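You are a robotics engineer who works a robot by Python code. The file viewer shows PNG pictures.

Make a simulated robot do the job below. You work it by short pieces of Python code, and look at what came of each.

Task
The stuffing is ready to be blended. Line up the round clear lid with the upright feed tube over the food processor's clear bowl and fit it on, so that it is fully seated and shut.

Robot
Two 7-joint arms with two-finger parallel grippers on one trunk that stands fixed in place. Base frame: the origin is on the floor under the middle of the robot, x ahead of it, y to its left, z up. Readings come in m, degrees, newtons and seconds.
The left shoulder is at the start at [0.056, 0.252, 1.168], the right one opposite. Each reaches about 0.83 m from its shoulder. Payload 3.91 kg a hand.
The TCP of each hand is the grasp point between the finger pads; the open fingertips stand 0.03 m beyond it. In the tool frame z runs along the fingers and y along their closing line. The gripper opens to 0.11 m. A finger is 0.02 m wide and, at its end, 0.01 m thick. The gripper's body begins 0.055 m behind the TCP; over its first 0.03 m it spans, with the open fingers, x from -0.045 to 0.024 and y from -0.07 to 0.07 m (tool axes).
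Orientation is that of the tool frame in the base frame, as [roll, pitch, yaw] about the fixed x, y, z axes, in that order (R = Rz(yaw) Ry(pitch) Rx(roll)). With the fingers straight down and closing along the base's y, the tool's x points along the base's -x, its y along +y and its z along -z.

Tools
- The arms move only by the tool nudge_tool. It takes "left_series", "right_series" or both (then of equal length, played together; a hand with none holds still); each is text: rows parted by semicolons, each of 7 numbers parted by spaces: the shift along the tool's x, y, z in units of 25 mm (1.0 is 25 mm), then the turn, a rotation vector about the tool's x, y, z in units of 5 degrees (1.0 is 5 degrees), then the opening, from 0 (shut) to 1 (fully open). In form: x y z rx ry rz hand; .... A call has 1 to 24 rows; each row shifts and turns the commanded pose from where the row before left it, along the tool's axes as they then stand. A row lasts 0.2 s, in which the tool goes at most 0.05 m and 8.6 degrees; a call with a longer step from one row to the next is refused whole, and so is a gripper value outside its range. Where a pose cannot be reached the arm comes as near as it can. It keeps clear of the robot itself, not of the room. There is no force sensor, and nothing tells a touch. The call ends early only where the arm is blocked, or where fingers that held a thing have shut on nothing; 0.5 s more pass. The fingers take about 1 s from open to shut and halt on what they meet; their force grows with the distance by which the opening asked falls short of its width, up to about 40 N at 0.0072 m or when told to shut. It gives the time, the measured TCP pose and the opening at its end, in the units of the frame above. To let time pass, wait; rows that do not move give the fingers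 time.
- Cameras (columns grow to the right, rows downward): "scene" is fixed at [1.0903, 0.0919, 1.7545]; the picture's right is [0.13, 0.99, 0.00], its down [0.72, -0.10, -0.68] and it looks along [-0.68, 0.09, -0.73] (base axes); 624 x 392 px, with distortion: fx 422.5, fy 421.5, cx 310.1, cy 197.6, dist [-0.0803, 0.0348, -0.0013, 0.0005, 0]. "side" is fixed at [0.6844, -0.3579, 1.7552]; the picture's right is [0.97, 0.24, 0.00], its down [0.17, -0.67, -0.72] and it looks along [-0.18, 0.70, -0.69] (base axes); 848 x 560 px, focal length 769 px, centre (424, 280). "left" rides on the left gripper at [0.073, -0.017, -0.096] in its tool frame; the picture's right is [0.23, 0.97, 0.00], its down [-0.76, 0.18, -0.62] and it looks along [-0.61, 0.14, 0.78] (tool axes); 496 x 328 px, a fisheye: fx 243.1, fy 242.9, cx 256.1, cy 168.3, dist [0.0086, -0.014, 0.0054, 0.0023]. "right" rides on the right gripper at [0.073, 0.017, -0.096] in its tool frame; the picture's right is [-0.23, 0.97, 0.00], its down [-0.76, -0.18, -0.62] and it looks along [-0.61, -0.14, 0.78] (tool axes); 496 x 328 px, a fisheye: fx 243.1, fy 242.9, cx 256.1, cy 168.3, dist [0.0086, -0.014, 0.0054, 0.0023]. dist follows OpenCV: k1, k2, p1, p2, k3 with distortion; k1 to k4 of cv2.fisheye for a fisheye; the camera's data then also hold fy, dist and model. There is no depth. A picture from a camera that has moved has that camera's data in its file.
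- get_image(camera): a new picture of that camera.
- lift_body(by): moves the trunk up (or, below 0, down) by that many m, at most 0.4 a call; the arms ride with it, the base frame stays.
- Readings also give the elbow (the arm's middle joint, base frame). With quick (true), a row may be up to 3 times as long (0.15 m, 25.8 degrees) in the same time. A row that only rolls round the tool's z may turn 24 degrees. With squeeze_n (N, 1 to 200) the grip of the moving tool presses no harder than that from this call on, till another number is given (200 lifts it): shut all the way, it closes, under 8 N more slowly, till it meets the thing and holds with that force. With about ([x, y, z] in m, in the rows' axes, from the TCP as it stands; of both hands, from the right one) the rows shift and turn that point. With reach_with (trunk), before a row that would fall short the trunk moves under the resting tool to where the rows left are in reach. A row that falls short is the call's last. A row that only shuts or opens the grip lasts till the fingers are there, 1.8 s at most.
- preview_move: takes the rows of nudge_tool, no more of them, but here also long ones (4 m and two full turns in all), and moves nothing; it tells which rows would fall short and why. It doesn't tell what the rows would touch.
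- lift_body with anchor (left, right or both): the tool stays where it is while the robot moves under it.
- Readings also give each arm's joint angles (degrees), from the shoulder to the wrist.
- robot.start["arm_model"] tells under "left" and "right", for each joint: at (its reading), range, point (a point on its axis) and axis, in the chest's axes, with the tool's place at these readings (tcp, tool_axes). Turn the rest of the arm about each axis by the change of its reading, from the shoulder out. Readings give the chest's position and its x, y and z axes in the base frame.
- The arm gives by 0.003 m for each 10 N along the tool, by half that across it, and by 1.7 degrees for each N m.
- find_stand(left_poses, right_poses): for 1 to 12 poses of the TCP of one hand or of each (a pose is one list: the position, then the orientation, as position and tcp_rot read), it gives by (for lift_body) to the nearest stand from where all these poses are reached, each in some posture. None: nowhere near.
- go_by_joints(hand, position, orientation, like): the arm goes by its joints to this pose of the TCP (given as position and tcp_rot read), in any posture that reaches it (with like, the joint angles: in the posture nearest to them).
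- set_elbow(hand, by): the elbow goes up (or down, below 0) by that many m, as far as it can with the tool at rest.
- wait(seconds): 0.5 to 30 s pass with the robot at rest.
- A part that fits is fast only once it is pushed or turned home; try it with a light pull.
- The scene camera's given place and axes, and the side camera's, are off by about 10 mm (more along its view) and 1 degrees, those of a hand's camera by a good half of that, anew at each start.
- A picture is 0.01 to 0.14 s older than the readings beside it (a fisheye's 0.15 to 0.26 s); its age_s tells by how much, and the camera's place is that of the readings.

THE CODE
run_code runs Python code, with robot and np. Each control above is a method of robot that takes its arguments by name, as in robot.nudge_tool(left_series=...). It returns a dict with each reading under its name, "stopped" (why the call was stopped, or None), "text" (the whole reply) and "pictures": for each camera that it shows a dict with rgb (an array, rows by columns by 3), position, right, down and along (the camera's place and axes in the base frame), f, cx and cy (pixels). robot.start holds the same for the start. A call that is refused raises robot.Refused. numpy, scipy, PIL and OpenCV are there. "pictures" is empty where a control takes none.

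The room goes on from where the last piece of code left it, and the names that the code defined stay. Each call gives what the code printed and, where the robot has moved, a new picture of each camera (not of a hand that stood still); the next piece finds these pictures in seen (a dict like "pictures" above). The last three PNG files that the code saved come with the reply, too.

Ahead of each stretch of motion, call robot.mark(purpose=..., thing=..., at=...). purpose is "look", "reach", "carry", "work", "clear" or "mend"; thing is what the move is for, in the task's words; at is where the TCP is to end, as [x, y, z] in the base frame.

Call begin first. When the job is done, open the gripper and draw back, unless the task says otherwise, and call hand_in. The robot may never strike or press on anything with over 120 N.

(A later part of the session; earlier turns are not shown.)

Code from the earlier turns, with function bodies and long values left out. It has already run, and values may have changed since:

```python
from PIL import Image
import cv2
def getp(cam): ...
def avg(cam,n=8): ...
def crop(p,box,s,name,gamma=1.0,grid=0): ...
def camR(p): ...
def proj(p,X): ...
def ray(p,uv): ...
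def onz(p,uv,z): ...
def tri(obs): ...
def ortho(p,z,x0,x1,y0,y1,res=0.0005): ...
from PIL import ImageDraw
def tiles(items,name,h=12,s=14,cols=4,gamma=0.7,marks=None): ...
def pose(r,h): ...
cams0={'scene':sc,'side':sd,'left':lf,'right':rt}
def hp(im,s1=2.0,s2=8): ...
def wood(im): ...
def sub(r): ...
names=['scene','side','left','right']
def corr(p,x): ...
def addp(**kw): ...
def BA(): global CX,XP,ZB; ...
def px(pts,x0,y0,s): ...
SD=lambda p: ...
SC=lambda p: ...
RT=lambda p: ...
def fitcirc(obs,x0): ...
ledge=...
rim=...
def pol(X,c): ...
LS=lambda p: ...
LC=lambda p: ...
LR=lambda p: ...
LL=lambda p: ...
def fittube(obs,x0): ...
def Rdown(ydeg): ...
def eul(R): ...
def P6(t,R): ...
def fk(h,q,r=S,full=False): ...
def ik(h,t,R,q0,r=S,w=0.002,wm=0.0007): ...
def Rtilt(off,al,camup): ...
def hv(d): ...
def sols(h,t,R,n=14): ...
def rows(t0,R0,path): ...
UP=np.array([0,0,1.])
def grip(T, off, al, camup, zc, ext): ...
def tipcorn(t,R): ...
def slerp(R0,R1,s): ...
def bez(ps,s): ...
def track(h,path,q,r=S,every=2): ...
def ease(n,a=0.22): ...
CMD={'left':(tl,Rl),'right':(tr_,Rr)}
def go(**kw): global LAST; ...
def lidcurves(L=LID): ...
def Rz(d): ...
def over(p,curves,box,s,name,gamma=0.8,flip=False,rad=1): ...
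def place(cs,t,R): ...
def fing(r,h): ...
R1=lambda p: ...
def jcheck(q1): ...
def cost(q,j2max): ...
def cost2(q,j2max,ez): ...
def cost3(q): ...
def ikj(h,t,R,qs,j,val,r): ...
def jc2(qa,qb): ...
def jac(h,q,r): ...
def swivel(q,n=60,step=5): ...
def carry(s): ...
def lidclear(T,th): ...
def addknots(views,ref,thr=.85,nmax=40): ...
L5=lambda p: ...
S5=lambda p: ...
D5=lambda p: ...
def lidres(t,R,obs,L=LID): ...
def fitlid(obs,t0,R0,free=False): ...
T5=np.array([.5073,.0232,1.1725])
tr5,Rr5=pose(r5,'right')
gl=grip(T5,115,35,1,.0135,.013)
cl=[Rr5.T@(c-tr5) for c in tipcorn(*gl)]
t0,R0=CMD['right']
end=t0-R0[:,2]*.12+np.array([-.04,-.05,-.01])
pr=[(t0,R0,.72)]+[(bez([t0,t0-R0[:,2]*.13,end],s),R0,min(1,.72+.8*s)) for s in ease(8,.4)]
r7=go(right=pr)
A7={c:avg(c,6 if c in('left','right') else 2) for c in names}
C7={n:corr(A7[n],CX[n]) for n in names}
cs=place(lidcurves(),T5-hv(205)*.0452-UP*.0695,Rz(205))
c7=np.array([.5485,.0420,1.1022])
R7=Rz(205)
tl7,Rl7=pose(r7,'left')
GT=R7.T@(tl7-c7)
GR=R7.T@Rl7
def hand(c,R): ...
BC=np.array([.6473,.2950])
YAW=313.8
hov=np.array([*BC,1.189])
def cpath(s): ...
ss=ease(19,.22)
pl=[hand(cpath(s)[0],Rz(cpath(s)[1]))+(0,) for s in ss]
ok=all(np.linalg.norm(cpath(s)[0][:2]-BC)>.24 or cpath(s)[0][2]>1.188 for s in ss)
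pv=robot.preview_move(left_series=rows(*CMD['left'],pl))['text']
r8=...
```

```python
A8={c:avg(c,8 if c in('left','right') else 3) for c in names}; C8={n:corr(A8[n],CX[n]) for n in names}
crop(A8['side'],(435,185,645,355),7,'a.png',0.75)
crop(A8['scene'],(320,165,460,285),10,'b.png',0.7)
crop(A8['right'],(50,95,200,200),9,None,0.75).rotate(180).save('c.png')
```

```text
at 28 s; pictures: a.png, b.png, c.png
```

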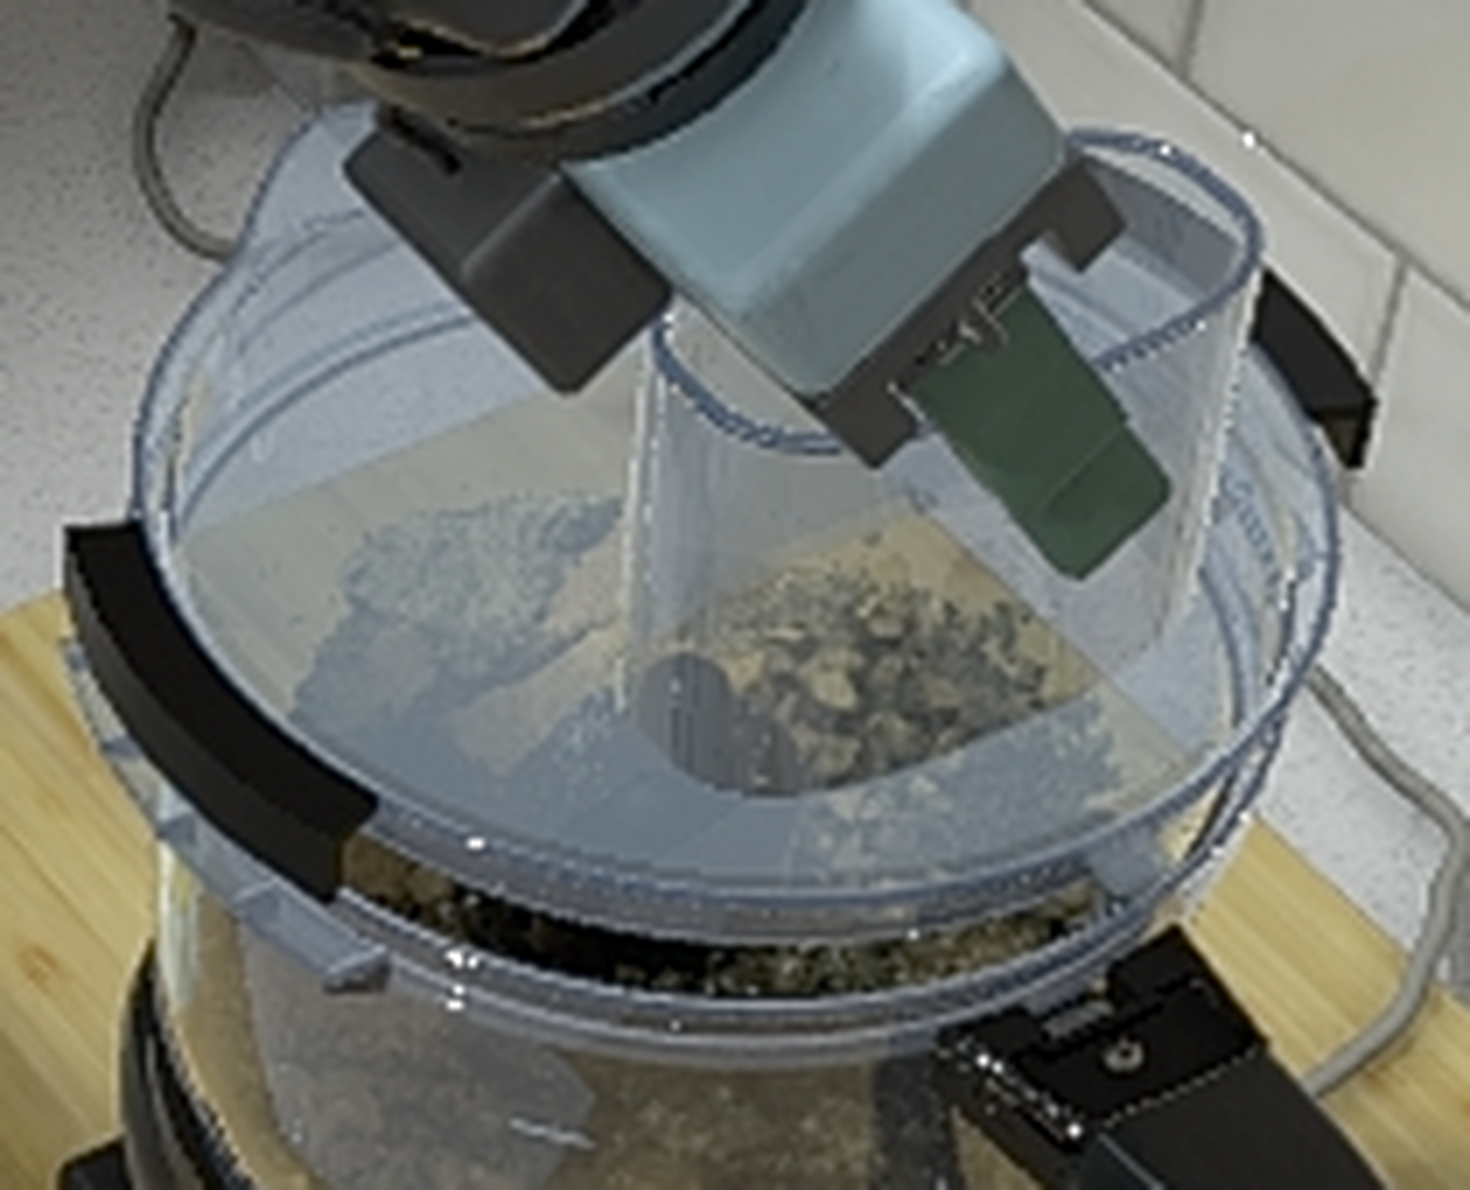

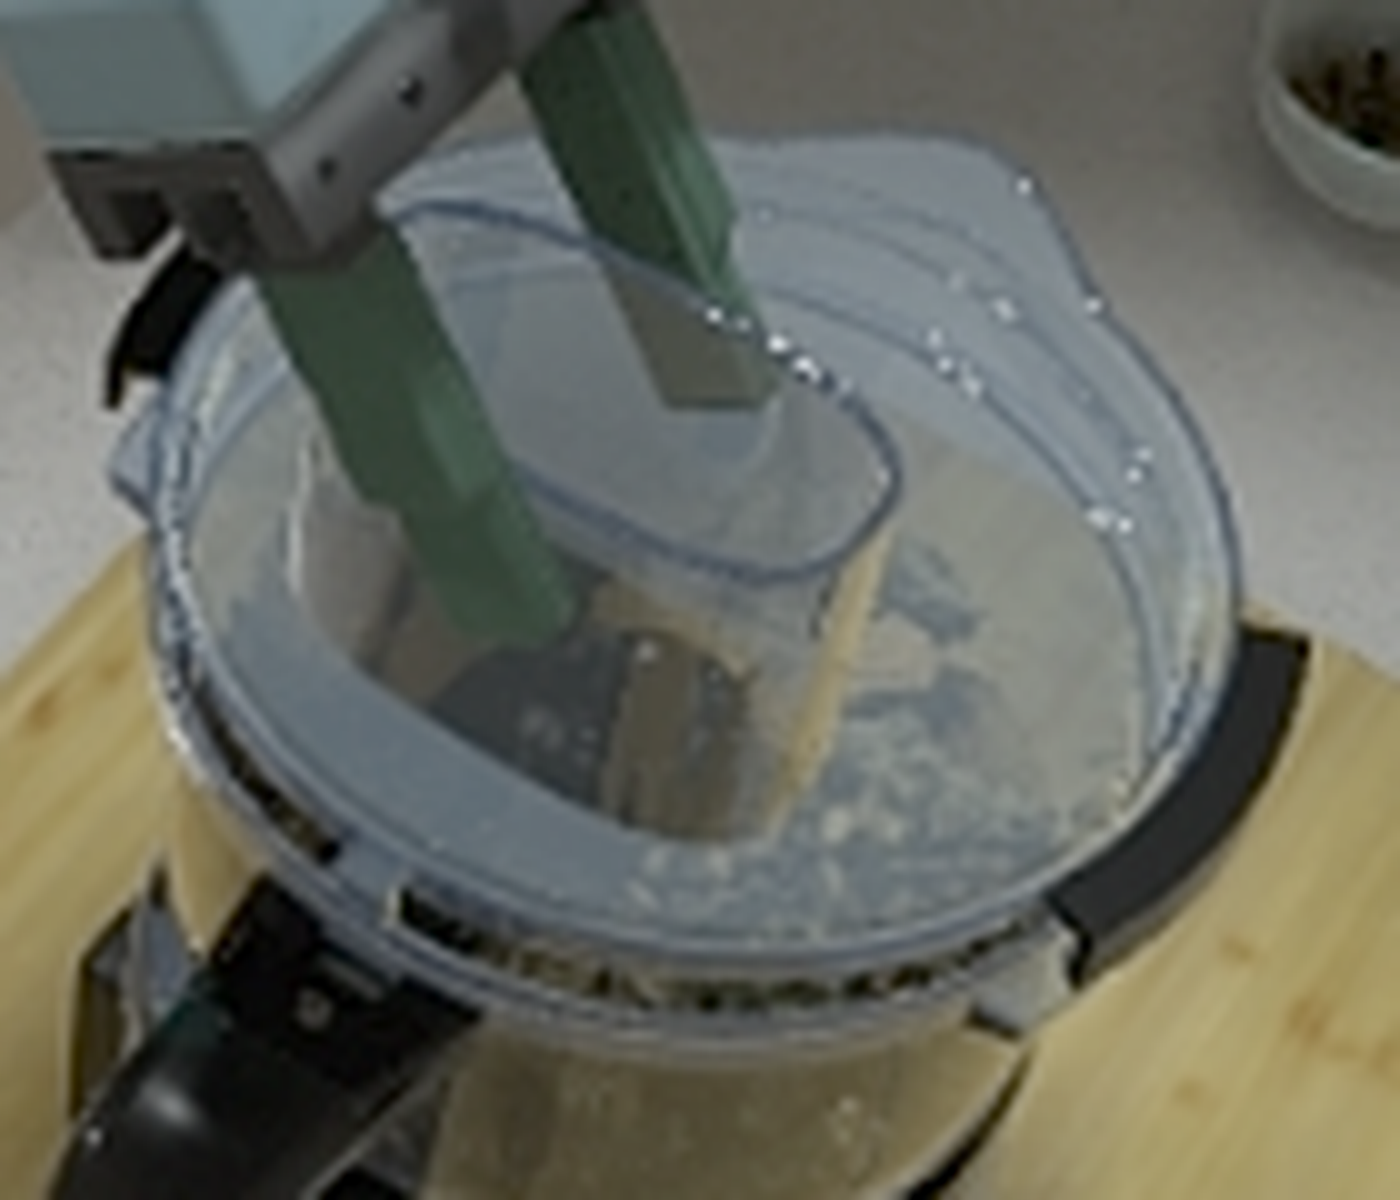

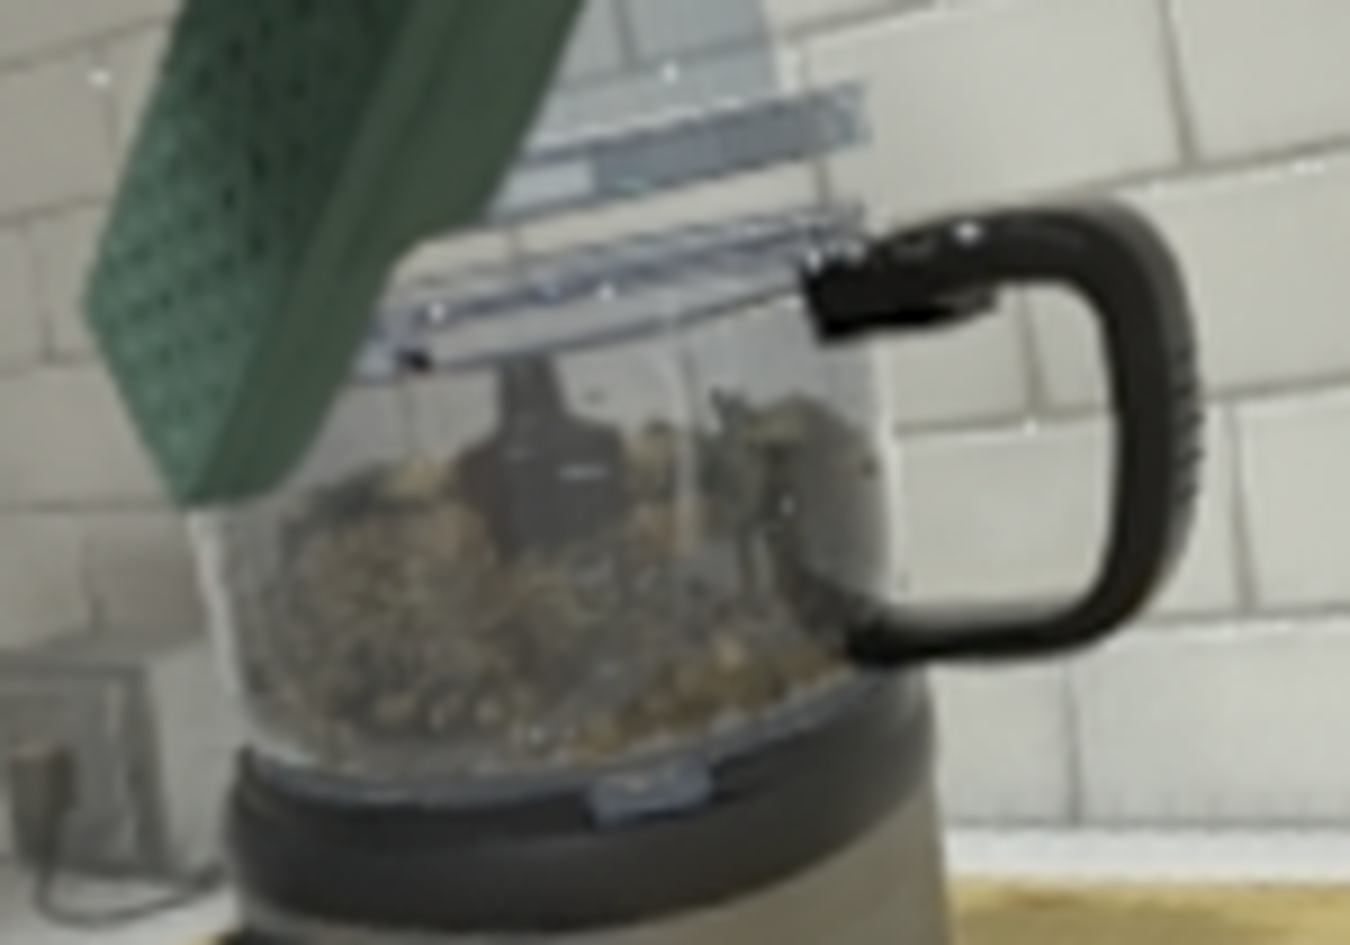

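```python
D8=lambda p:px(p,435,185,7); S8=lambda p:px(p,320,165,10)
rim8=[('side',D8([(140,470),(150,385),(195,300),(475,842),(600,880),(750,899),(900,890),(1030,860),(1200,775),(1280,695),(1325,600),(1333,520),(1315,435)])),
('scene',S8([(440,160),(500,142),(1150,362),(1205,450),(1236,560),(1000,905),(900,942),(780,958),(650,950),(520,915),(430,872),(280,755),(205,645),(168,520),(165,440)]))]
top8=[('side',D8([(655,335),(690,395),(750,432),(830,446),(1130,357),(1200,313),(1250,250),(1230,190),(1165,150),(1100,135)])),
('scene',S8([(430,205),(500,213),(600,250),(715,313),(805,365),(870,420),(895,480),(860,540),(780,577),(700,565),(620,530),(550,492)]))]
print('lid circle',fitcirc([(C8[n],u) for n,u in rim8],[.65,.29,1.19,.09]))
print('ledge',fitcirc([(C8[n],u) for n,u in ledge[:2]],[.65,.29,1.16,.08])[0]); print('rim',fitcirc([(C8[n],u) for n,u in rim[:2]],[.65,.29,1.16,.08])[0])
ob8=[('rim',C8[n],u) for n,u in rim8]+[('top',C8[n],u) for n,u in top8]
t8,R8,_,e=fitlid(ob8,hov,Rz(YAW)); print(np.round(e,1)); fitlid(ob8,hov,Rz(YAW),True)
tl8,Rl8=pose(r8,'left'); Rk=Rl8@GR.T; print('by kinematics',tl8-Rk@GT,eul(Rk))
for nm,a,b in[('tabA key side',(335,843),(108,355)),('tabB key side',(1376,397),(1087,940)),('tabA bottom',(330,903),(110,408)),('tabB bottom',(1362,467),(1076,988))]:
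    X,e=tri([(C8['side'],D8(a)),(C8['scene'],S8(b))]); print(nm,X,e,pol(X,t8),pol(X,BC))
for nm,X in[('A far',onz(C8['side'],D8((65,527)),1.188)[0]),('B far',onz(C8['scene'],S8((1311,638)),1.188)[0])]: print(nm,X,pol(X,t8))
for nm,a,b in [('dot',(1122,916),(308,912)),('slot',(1077,878),(345,875)),('flA1',(63,507),(375,122)),('flA2',(327,842),(108,368)),('flB1',(1000,137),(1253,615)),('flB2',(1322,412),(1022,935)),('spout',(315,82),(970,130)),('spin',(686,552),(648,560))]:
    X,e=tri([(C8['side'],SD(a)),(C8['scene'],SC(b))]); print(nm,X,pol(X,BC))
print('slip',np.abs(A8['left']['flt']-A7['left']['flt']).mean())
a=np.linspace(0,2*np.pi,121); circ=lambda c,z,r:np.stack([c[0]+r*np.cos(a),c[1]+r*np.sin(a),z+0*a],1)
over(C8['left'],[circ(BC,1.1618,.095),circ(BC,1.1509,.0883)],(50,10,370,240),4,'a.png',gamma=1.3)
```

```text
lid circle (array([0.6493, 0.2966, 1.1865, 0.0944]), array([ 0.7,  1.1,  1.1,  0.6,  0.5,  0.1, -0.8, -1.3, -1.1, -0.5,  0.2,  1. ,  1.8, -0.9, -0.5, -1. , -0.8, -0.5, -1.1, -0. ,  0.5,  0.9,  0.8,
        0.3, -0.2, -0.6, -0.6,  0.4]))
ledge [0.6469 0.2953 1.1503 0.0885]
rim [0.6472 0.2951 1.1613 0.0949]
lid [0.6494 0.2965 1.1882] [  0.21  -0.61 -46.26] top [0.6799 0.2642 1.2582] rms 0.7786252439232246 {}
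[ 0.1  0.8  1.   0.2  0.3  0.1 -0.7 -1.2 -1.3 -1.  -0.6 -0.   0.7 -1.  -0.5 -1.1 -1.  -1.  -1.3 -0.1  0.6  1.   0.9  0.3 -0.4 -1.1 -1.3 -0.4 -0.3
  0.2 -0.7 -0.1  1.2 -0.4 -1.3  1.3  0.5  1.1  0.4 -0.2  0.1 -0.2  0.1 -0.3 -0.8 -0.6 -0.1  1.1  1.   0.9]
lid [0.649  0.2967 1.1875] [  0.25  -0.79 -46.29] top [0.6805 0.2633 1.2591] rms 0.7006257083978965 {'r': np.float64(0.0948), 'ht': np.float64(0.0709), 'a': np.float64(0.0243), 'b': np.float64(0.0477), 'e': np.float64(0.0468)}
by kinematics [0.6481 0.2948 1.1881] [0.0007353904384385165, -0.1636282635074132, -46.01500217865546]
tabA key side [0.6038 0.198  1.1885] [array([-0.1, -0.2]), array([-0.1,  0.1])] (np.float64(0.1085), np.float64(-114.9)) (np.float64(0.1063), np.float64(-114.2))
tabB key side [0.7484 0.3362 1.1906] [array([0.3, 0.5]), array([ 0.2, -0.4])] (np.float64(0.1067), np.float64(21.9)) (np.float64(0.1092), np.float64(22.2))
tabA bottom [0.6037 0.1991 1.1741] [array([0., 0.]), array([ 0., -0.])] (np.float64(0.1075), np.float64(-115.1)) (np.float64(0.1053), np.float64(-114.4))
tabB bottom [0.7486 0.3373 1.1754] [array([-0., -0.]), array([-0.,  0.])] (np.float64(0.1073), np.float64(22.4)) (np.float64(0.1097), np.float64(22.7))
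A far [0.5487 0.2566 1.188 ] (np.float64(0.1083), np.float64(-158.4))
B far [0.6921 0.3941 1.188 ] (np.float64(0.1066), np.float64(66.4))
dot [0.7241 0.2155 1.1547] (np.float64(0.1106), np.float64(-46.0))
slot [0.7167 0.2233 1.1532] (np.float64(0.0998), np.float64(-45.9))
flA1 [0.5479 0.2608 1.1576] (np.float64(0.1051), np.float64(-161.0))
flA2 [0.604  0.1992 1.157 ] (np.float64(0.1051), np.float64(-114.3))
flB1 [0.6858 0.3935 1.1578] (np.float64(0.1057), np.float64(68.7))
flB2 [0.7457 0.3328 1.1588] (np.float64(0.1054), np.float64(21.0))
spout [0.5665 0.3755 1.1605] (np.float64(0.1141), np.float64(135.1))
spin [0.6469 0.2944 1.1396] (np.float64(0.0007), np.float64(-121.8))
slip 40.26326559290039
at 28 s; pictures: a.png
```

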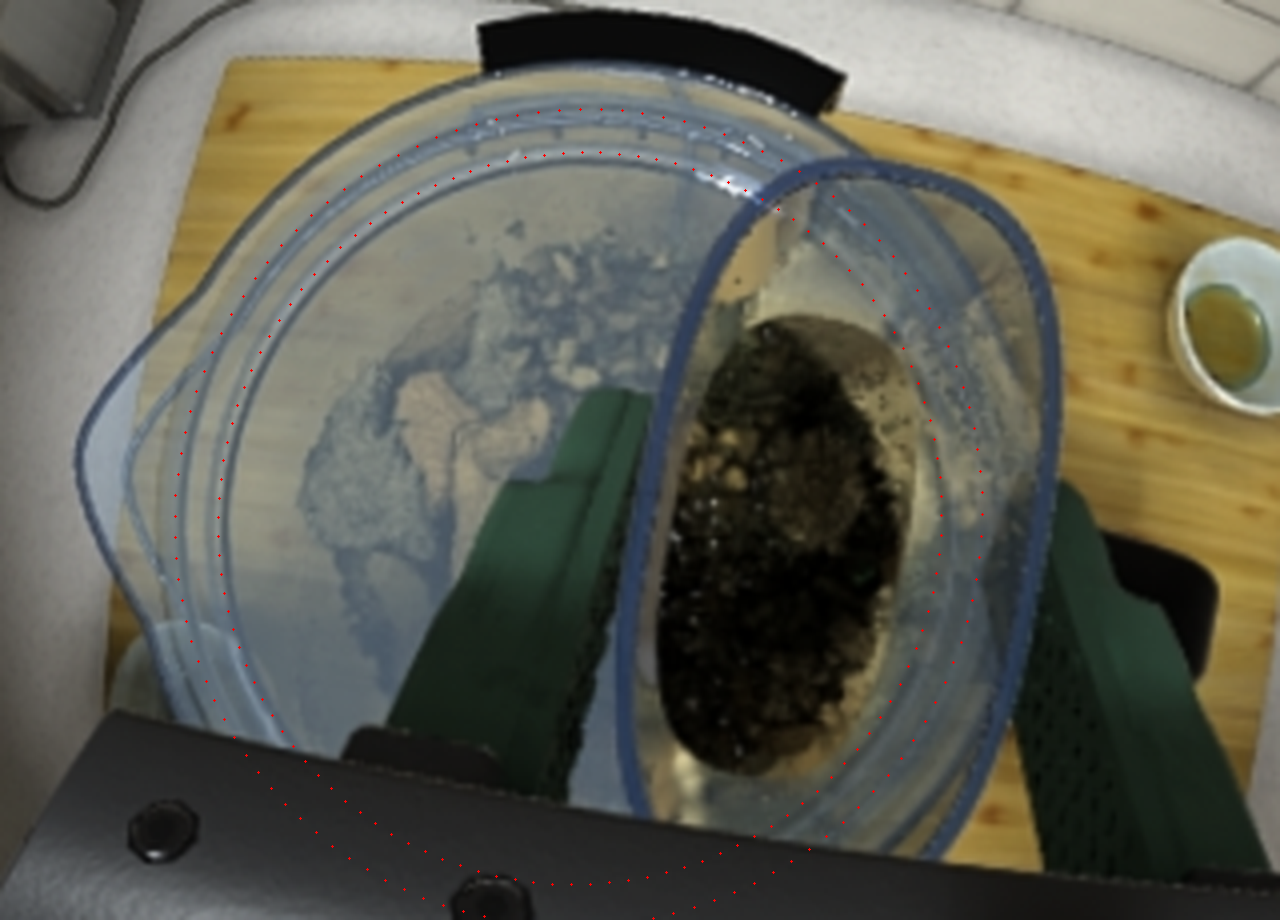

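```python
t0,R0=CMD['left']; dxy=np.array([-.0021,-.0015,0])
seat=t0+dxy+UP*(-.0235)
pl=[(bez([t0,t0+dxy-UP*.003,t0+dxy-UP*.012,seat],s),R0,0) for s in ease(7,.4)]
r9=go(left=pl)
def look(tag=None):
    A={c:avg(c,8 if c in('left','right') else 3) for c in names}
    crop(A['side'],(435,185,645,355),7,'a.png',0.75)
    crop(A['scene'],(320,165,460,285),10,'b.png',0.7)
    crop(A['right'],(50,95,200,200),9,None,0.75).rotate(180).save('c.png')
    return A
A9=look()
```

```text
time: 29.3
left_position: [0.6692, 0.253, 1.2461]
left_tcp_rot: [178.4, -35.2, 44.8]
left_gripper_width: 0.0518
left_joint angles: [148.8, 19.1, -114.6, 59.3, -90.2, 88.9, 77.5]
left_elbow: [0.326, 0.3346, 1.3436]
right_position: [0.5121, -0.1291, 1.1914]
right_tcp_rot: [179.8, 55.2, -64.9]
right_gripper_width: 0.1084
right_joint angles: [109.7, 34.1, -58.6, 75.8, 132.3, -95.9, -60.4]
right_elbow: [0.3459, -0.4167, 1.1642]
left joints allow a turn about the tool's z of: [250.0, -90.0]
trunk travel left (down, up): [-0.429, 0.086]
chest position: [0.0361, -0.0006, 1.1771]
chest axes: [[0.9167, 0.0001, -0.3995], [0.0, 1.0, 0.0001], [0.3995, -0.0001, 0.9167]]
left err mm [-0.48   -0.2412 10.3   ] deg [-0.5726 -0.7007  0.1667]
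right err mm [-2.0588  1.3214 -0.5479] deg [0.1327 0.1883 0.264 ]
at 29 s; pictures: scene, left, side, a.png, b.png, c.png
```

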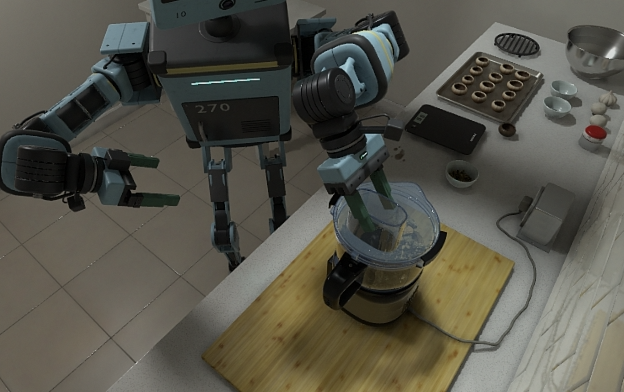

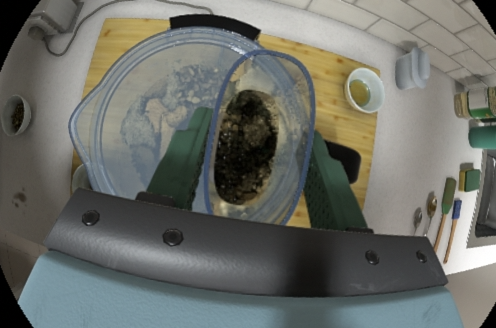

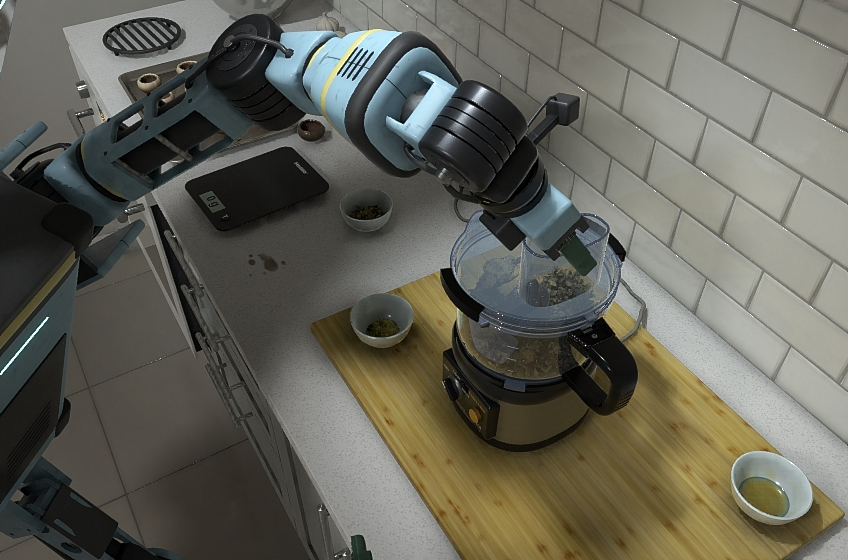

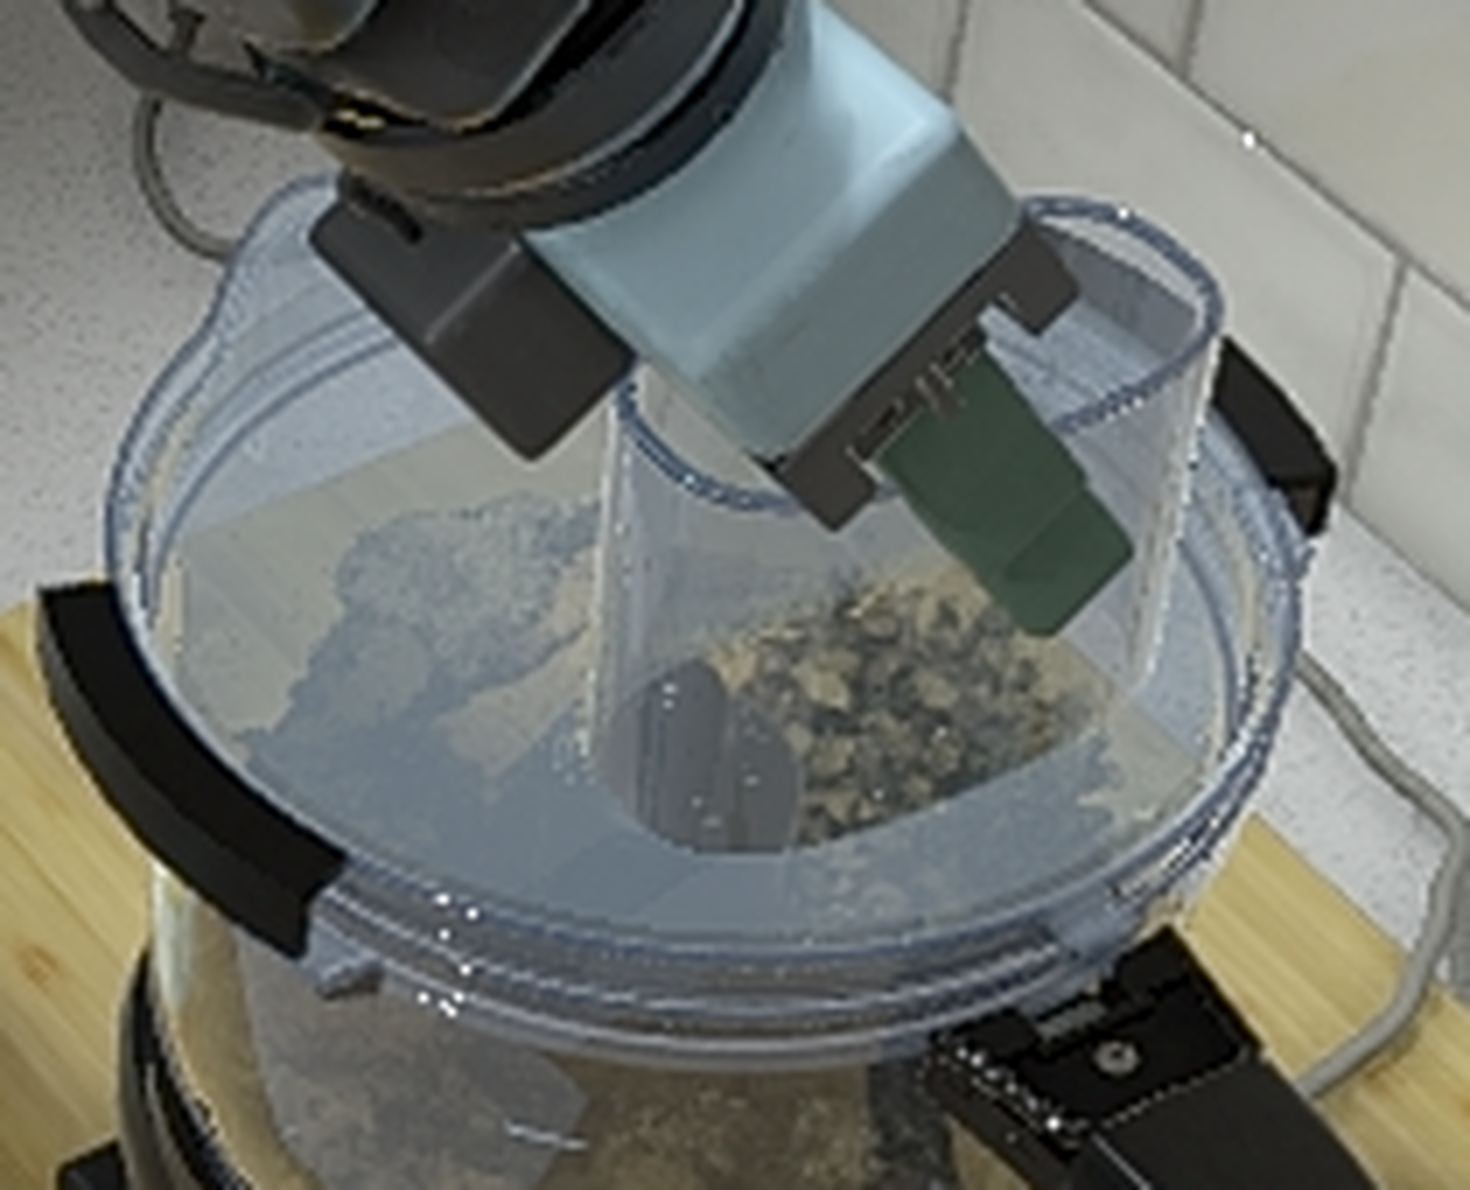

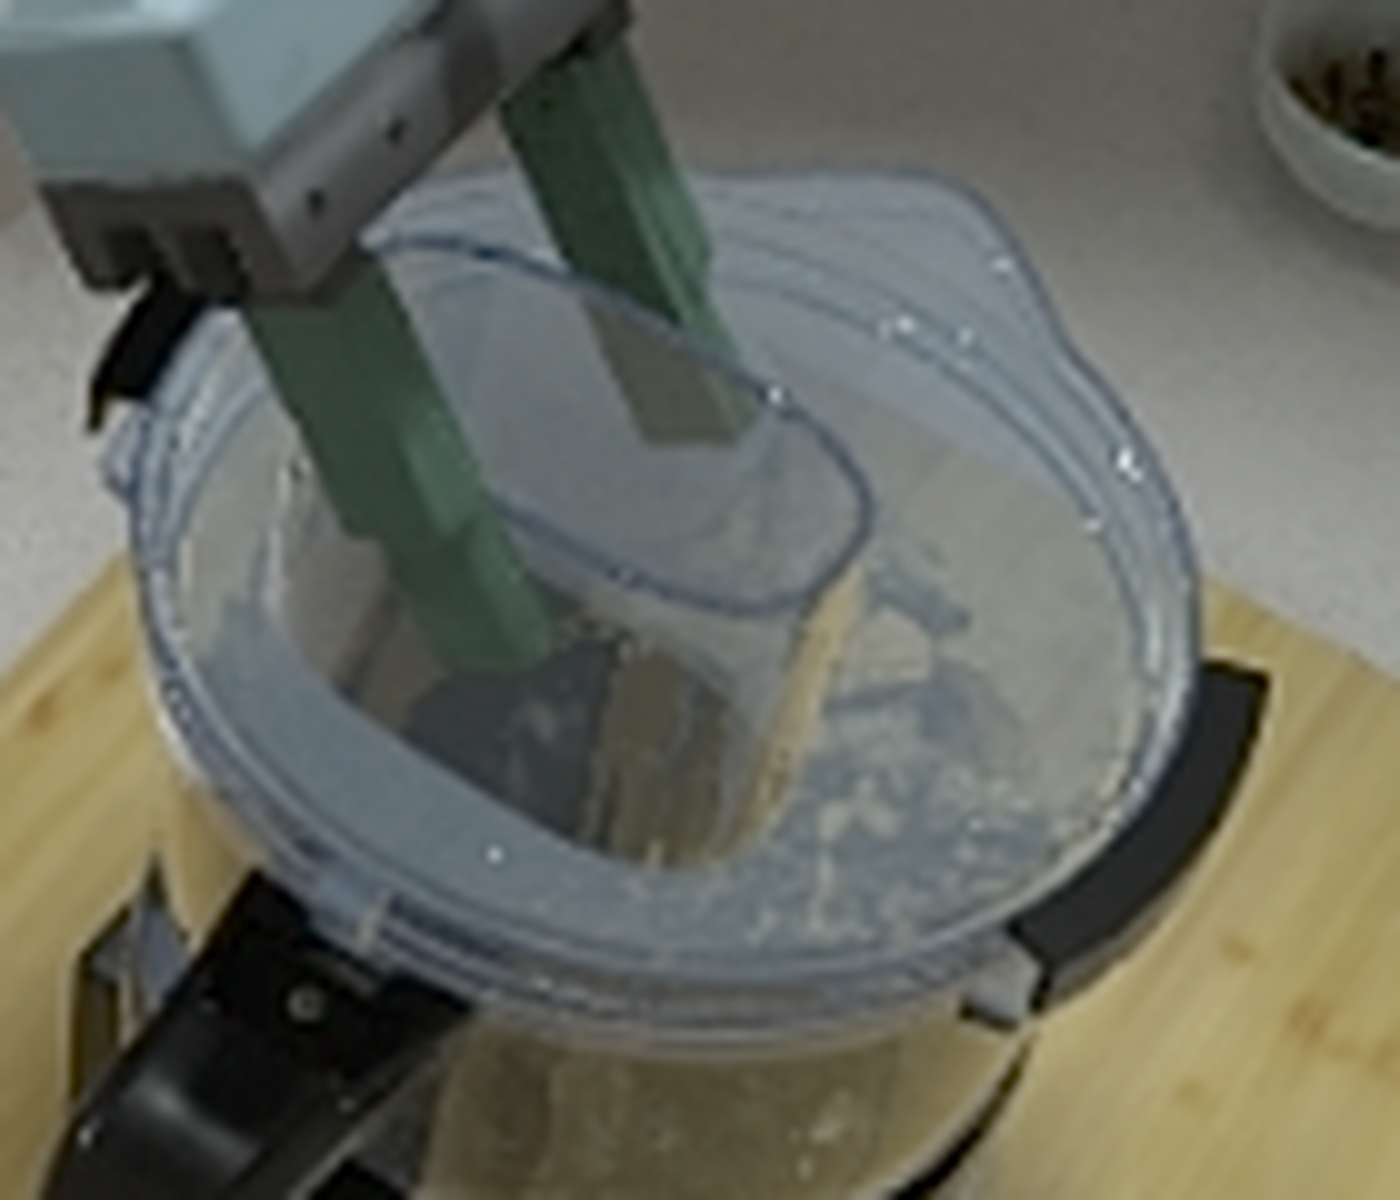

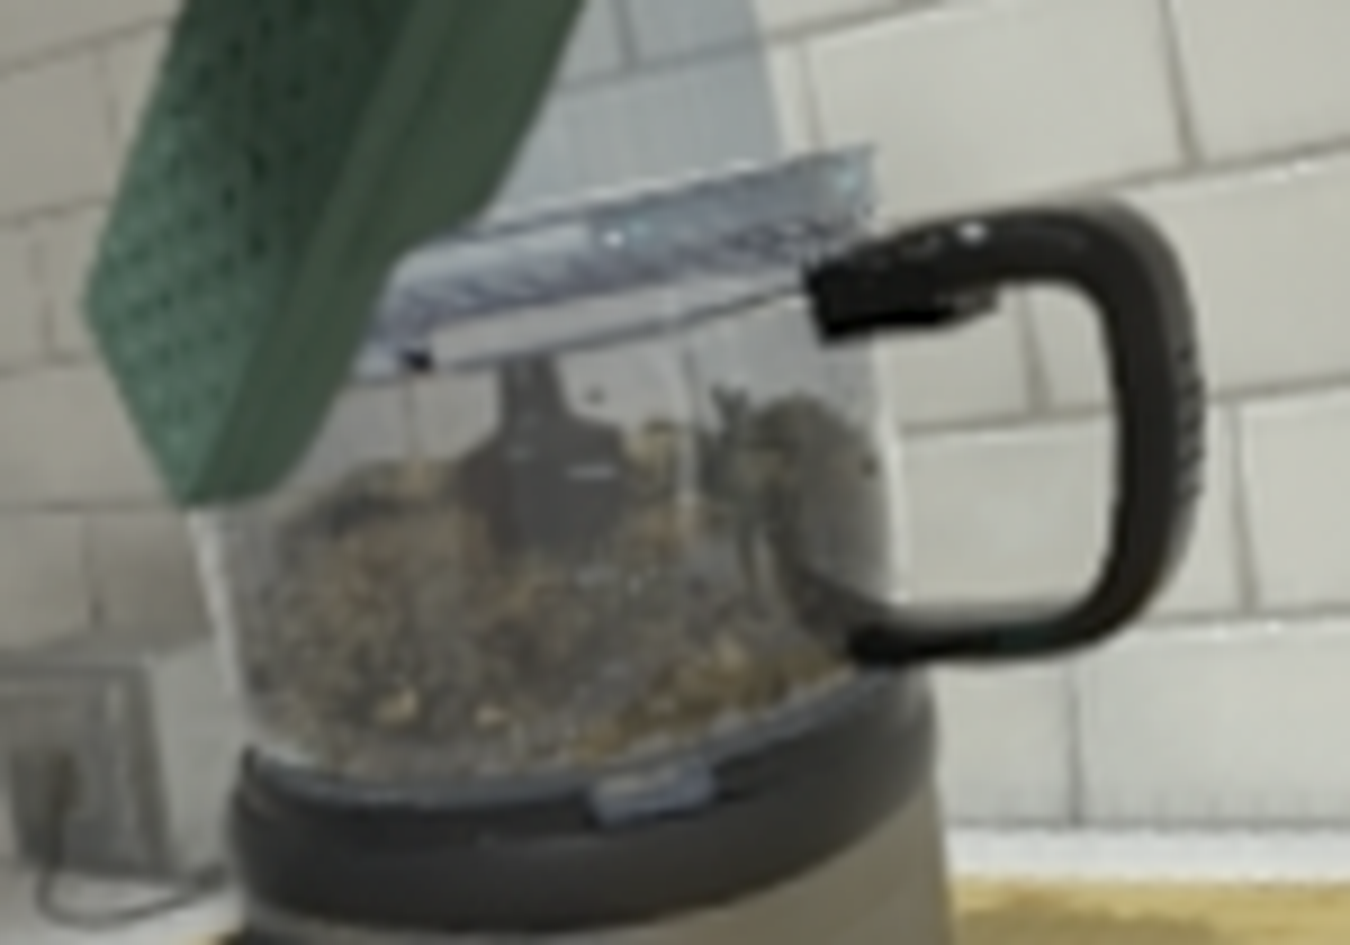

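```python
C9={n:corr(A9[n],CX[n]) for n in names}
rim9=[('side',D8([(112,530),(122,450),(165,370),(443,899),(580,940),(740,960),(880,950),(1000,922),(1170,835),(1250,750),(1292,660),(1297,590),(1278,500)])),
('scene',S8([(420,192),(490,175),(1120,400),(1172,490),(1200,600),(960,938),(860,975),(750,988),(620,980),(490,942),(410,903),(255,785),(182,675),(146,550),(144,470)]))]
top9=[('side',D8([(622,400),(658,458),(715,493),(790,507),(1095,417),(1165,373),(1214,310),(1192,252),(1125,213),(1060,203)])),
('scene',S8([(410,242),(485,252),(580,288),(690,348),(775,396),(842,455),(868,515),(832,575),(755,608),(680,597),(625,576),(525,520)]))]
print('lid circle',fitcirc([(C9[n],u) for n,u in rim9],[.65,.29,1.19,.09]))
ob9=[('rim',C9[n],u) for n,u in rim9]+[('top',C9[n],u) for n,u in top9]
t9,R9,_,e=fitlid(ob9,hov,Rz(YAW))
for nm,a,b in[('tabA key side',(307,900),(90,385)),('tabB key side',(1338,468),(1050,972)),('tabA bottom',(303,960),(92,437)),('tabB bottom',(1322,537),(1038,1015)),('dot',(1115,1058),(303,1003)),('dot before',(1123,1056),(312,1009))]:
    X,e=tri([(C9['side'],D8(a)),(C9['scene'],S8(b))]); print(nm,X,e,pol(X,BC))
tl9,Rl9=pose(r9,'left'); Rk=Rl9@GR.T; print('by kinematics',tl9-Rk@GT,eul(Rk))
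crop(A9['left'],(50,0,370,240),5,'a.png',1.2)
im=np.hstack([np.array(crop(A['right'],(85,140,165,200),10,None,0.9).rotate(180)) for A in(A8,A9)]); Image.fromarray(im).save('b.png')
im=np.vstack([np.array(crop(A['side'],(540,290,640,350),12,None,0.7)) for A in(A8,A9)]); Image.fromarray(im).save('c.png')
```

```text
lid circle (array([0.6463, 0.2941, 1.1745, 0.0943]), array([ 1.4,  1.7,  1.2, -0.4, -0.7, -0.7, -1.3, -1.4, -1.1, -0.6,  0.3,  0.5,  1. , -0.6, -0.9, -1.3, -1.2, -0.8, -0.6,  0.8,  1.2,  1.5,  1. ,
        0.4,  0.3, -0.2, -0.2,  0.7]))
lid [0.6462 0.2939 1.1757] [ -0.28  -1.34 -45.93] top [0.6767 0.2629 1.2463] rms 0.787746073862062 {}
tabA key side [0.6007 0.1957 1.1775] [array([-0., -0.]), array([-0.,  0.])] (np.float64(0.1097), np.float64(-115.2))
tabB key side [0.745  0.3341 1.1764] [array([0.3, 0.5]), array([ 0.2, -0.3])] (np.float64(0.1052), np.float64(21.8))
tabA bottom [0.6007 0.1967 1.163 ] [array([0.1, 0.2]), array([ 0.1, -0.1])] (np.float64(0.1088), np.float64(-115.4))
tabB bottom [0.7446 0.3349 1.1613] [array([-0.1, -0.2]), array([-0.1,  0.1])] (np.float64(0.1052), np.float64(22.3))
dot [0.7229 0.2146 1.1552] [array([0.1, 0.1]), array([ 0. , -0.1])] (np.float64(0.1104), np.float64(-46.7))
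dot before [0.724  0.216  1.1547] [array([0., 0.]), array([ 0., -0.])] (np.float64(0.1102), np.float64(-45.9))
by kinematics [0.6455 0.2925 1.1751] [0.1081113186447215, -0.898469134467208, -46.03415182720013]
at 29 s; pictures: a.png, b.png, c.png
```

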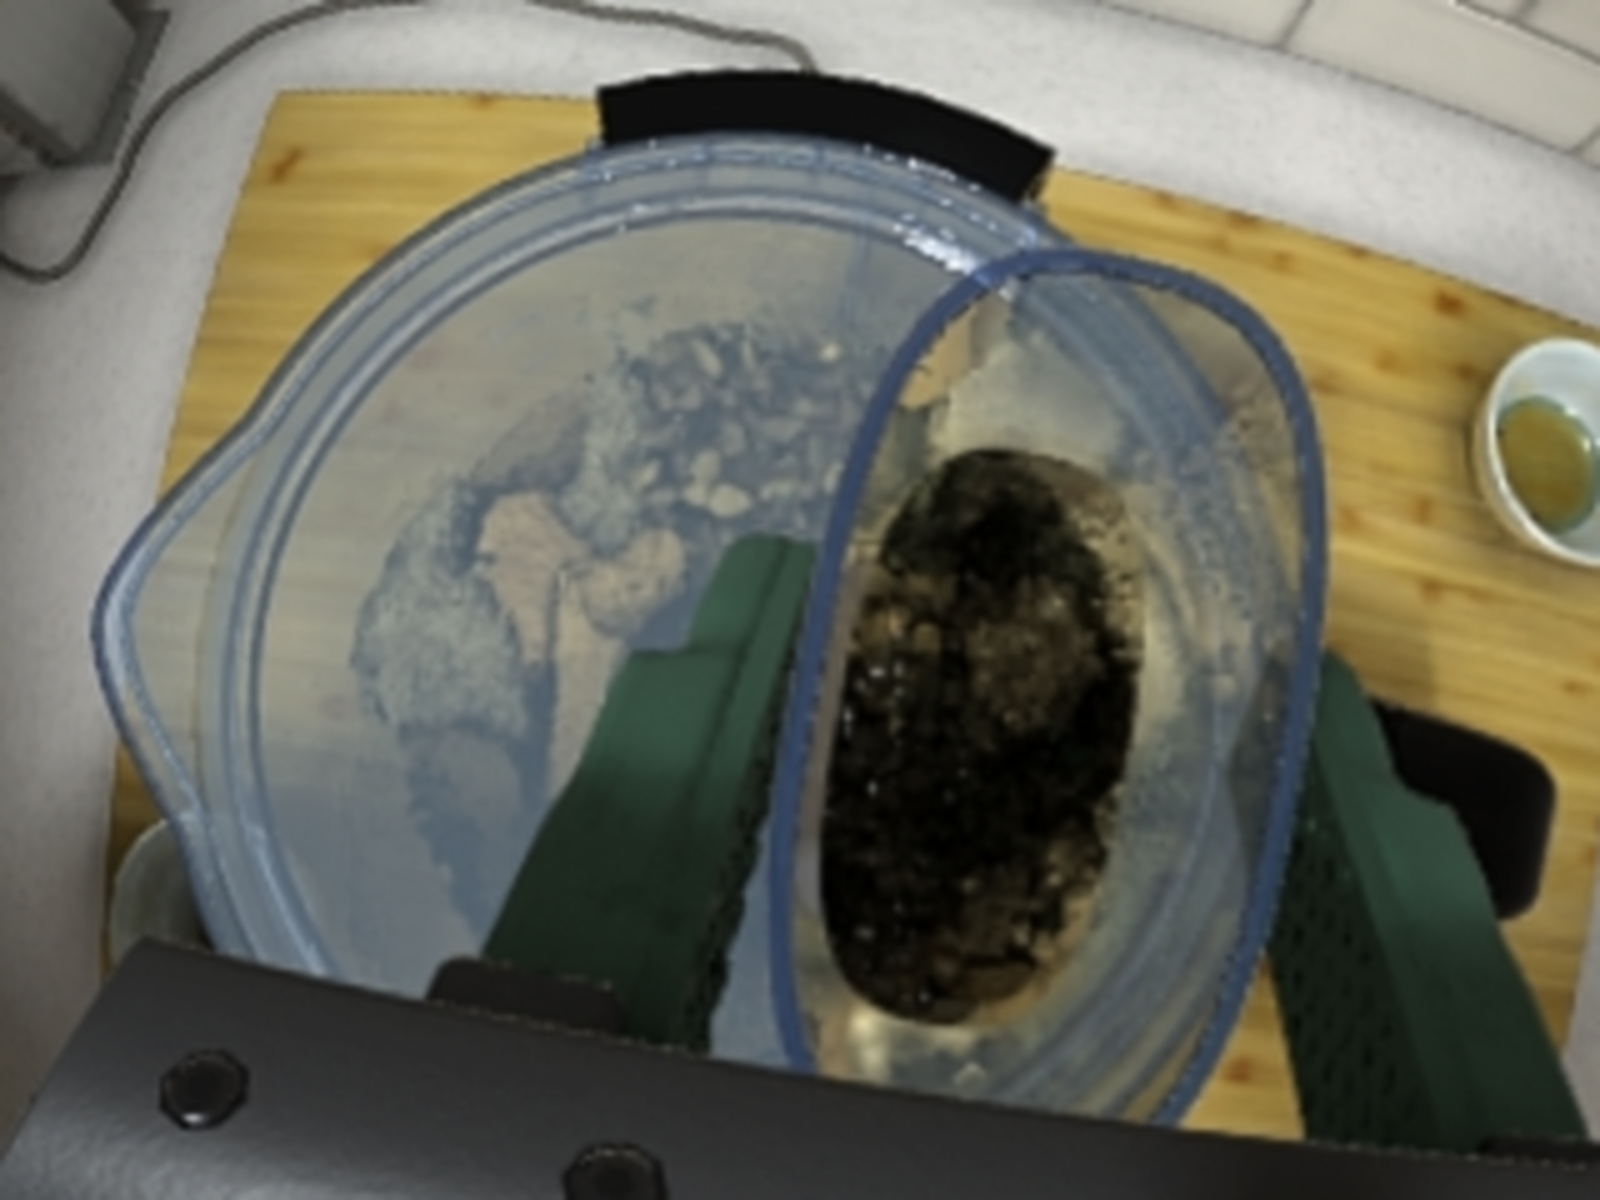

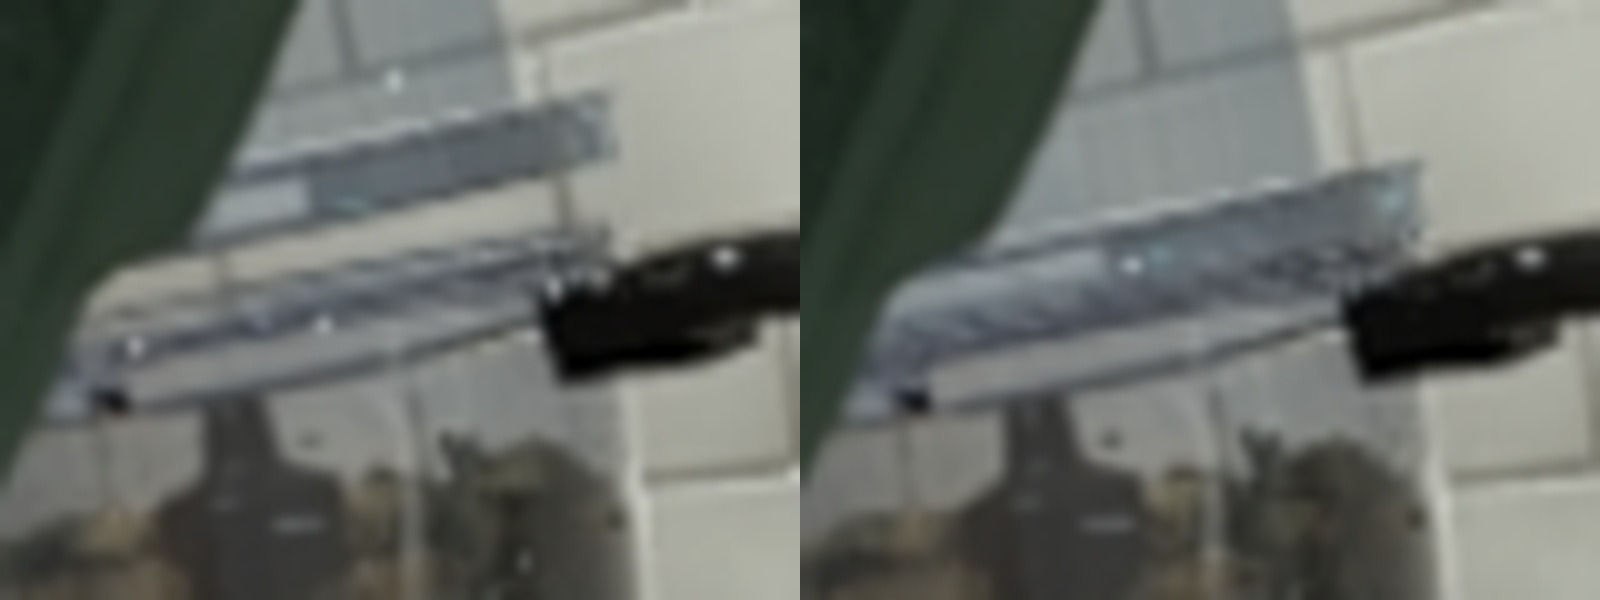

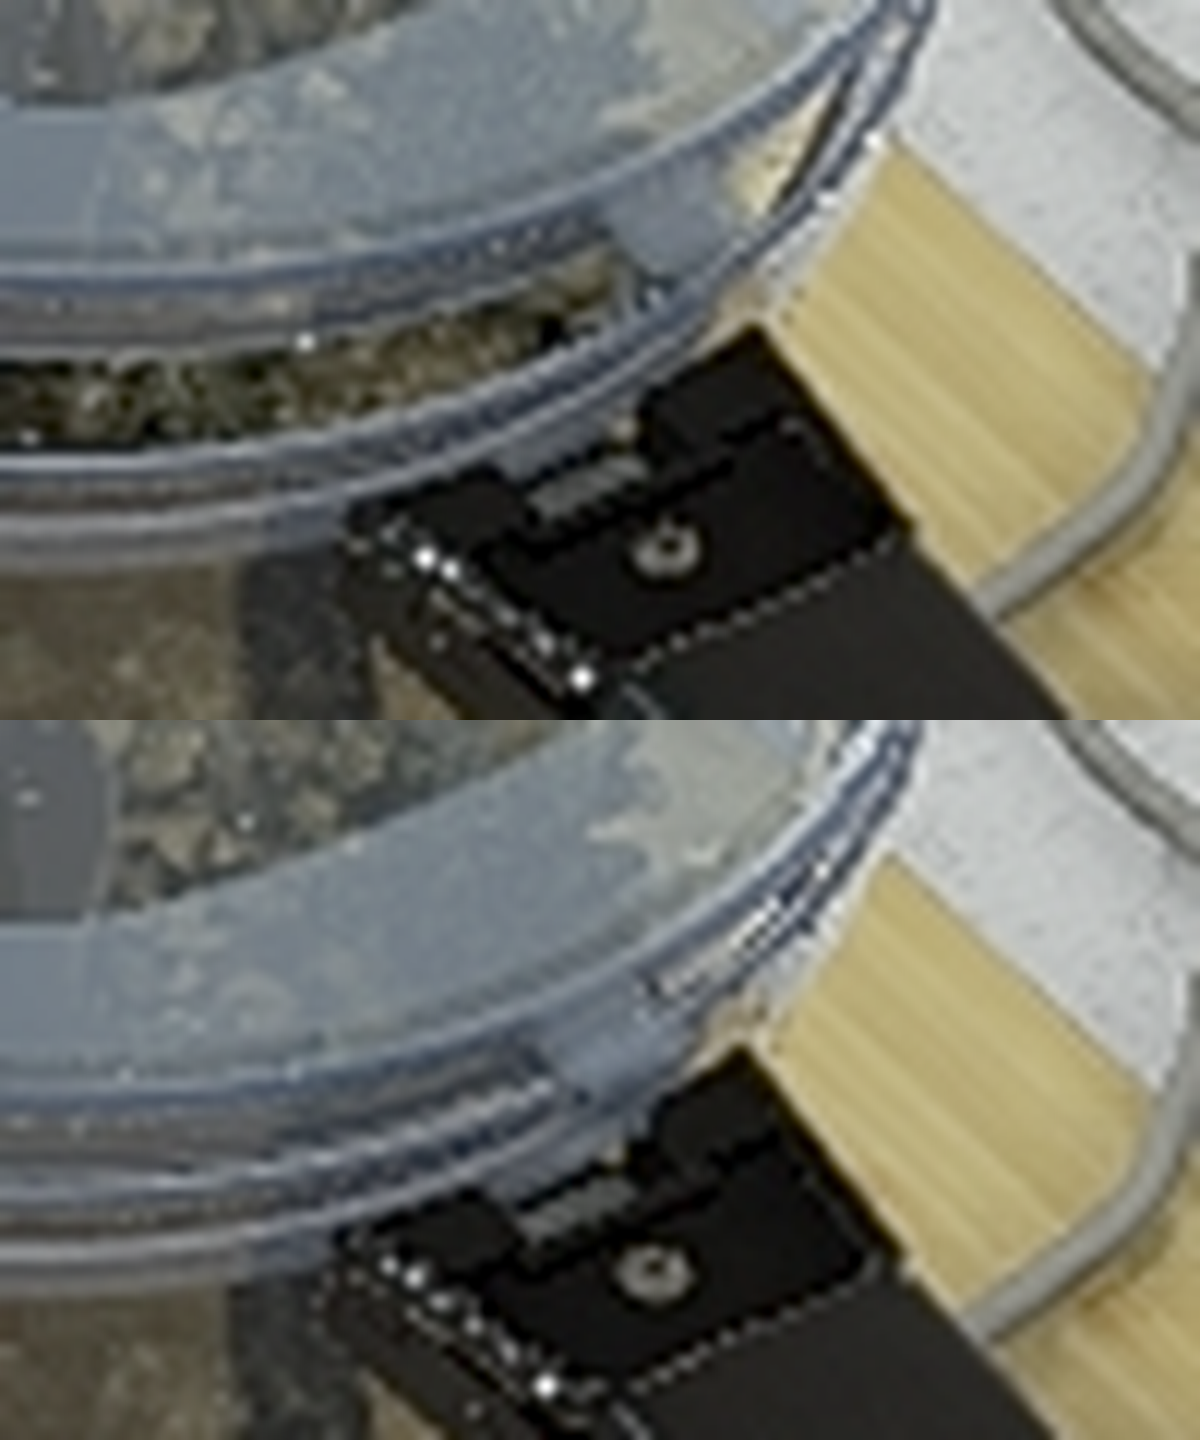

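```python
def unwrap(p,c,z,r0=.082,r1=.108,a0=0,a1=360,R=np.eye(3),dr=.0001,da=.25):
    rr=np.arange(r1,r0,-dr); aa=np.radians(np.arange(a0,a1,da)); Rr_,Aa=np.meshgrid(rr,aa,indexing='ij')
    X=np.stack([Rr_*np.cos(Aa),Rr_*np.sin(Aa),0*Aa],-1).reshape(-1,3)@R.T+[c[0],c[1],z]
    uv=proj(p,X).astype(np.float32)
    return cv2.remap(p['flt'].astype(np.float32),uv[:,0].reshape(Aa.shape),uv[:,1].reshape(Aa.shape),cv2.INTER_CUBIC)
def stack(ims,name,r1=.108,gain=1.5):
    out=[]
    for im in ims:
        I=Image.fromarray(np.clip((im-20)*gain,0,255).astype(np.uint8)); d=ImageDraw.Draw(I)
        for r in(.085,.09,.095,.1,.105):
            y=(r1-r)/.0001
            for x in range(0,I.width,120): d.line([x,y,x+8,y],fill=(255,0,0))
            d.text((10,y-5),str(int(r*1000)),fill=(255,0,0))
        for x in range(0,I.width,120): d.text((x,0),str(x//4),fill=(255,255,0))
        out.append(np.array(I)); out.append(np.zeros((4,I.width,3),np.uint8))
    Image.fromarray(np.vstack(out)).save(name)
C0={n:corr(cams0[n],CX[n]) for n in names}
stack([unwrap(C0['side'],BC,1.1613),unwrap(C0['scene'],BC,1.1613),unwrap(C8['side'],t8,1.1866),unwrap(C8['scene'],t8,1.1866)],'a.png')
ck7=c7; Rk8=Rl8@GR.T; ck8=tl8-Rk8@GT; ck9=tl9-Rk@GT
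stack([unwrap(C7['left'],ck7,ck7[2]-.014),unwrap(C8['left'],ck8,ck8[2]-.014),unwrap(C8['left'],ck8,1.1615),unwrap(C9['left'],ck9,1.1615)],'b.png')
d=[np.abs(A9[c]['flt']-A8[c]['flt']).mean(2) for c in('scene','side')]
Image.fromarray(np.clip(np.hstack([cv2.resize(d[0][170:340,300:470],(840,840)),cv2.resize(d[1][190:470,400:680],(840,840))])*6,0,255).astype(np.uint8)).save('c.png')
```

```text
at 29 s; pictures: a.png, b.png, c.png
```

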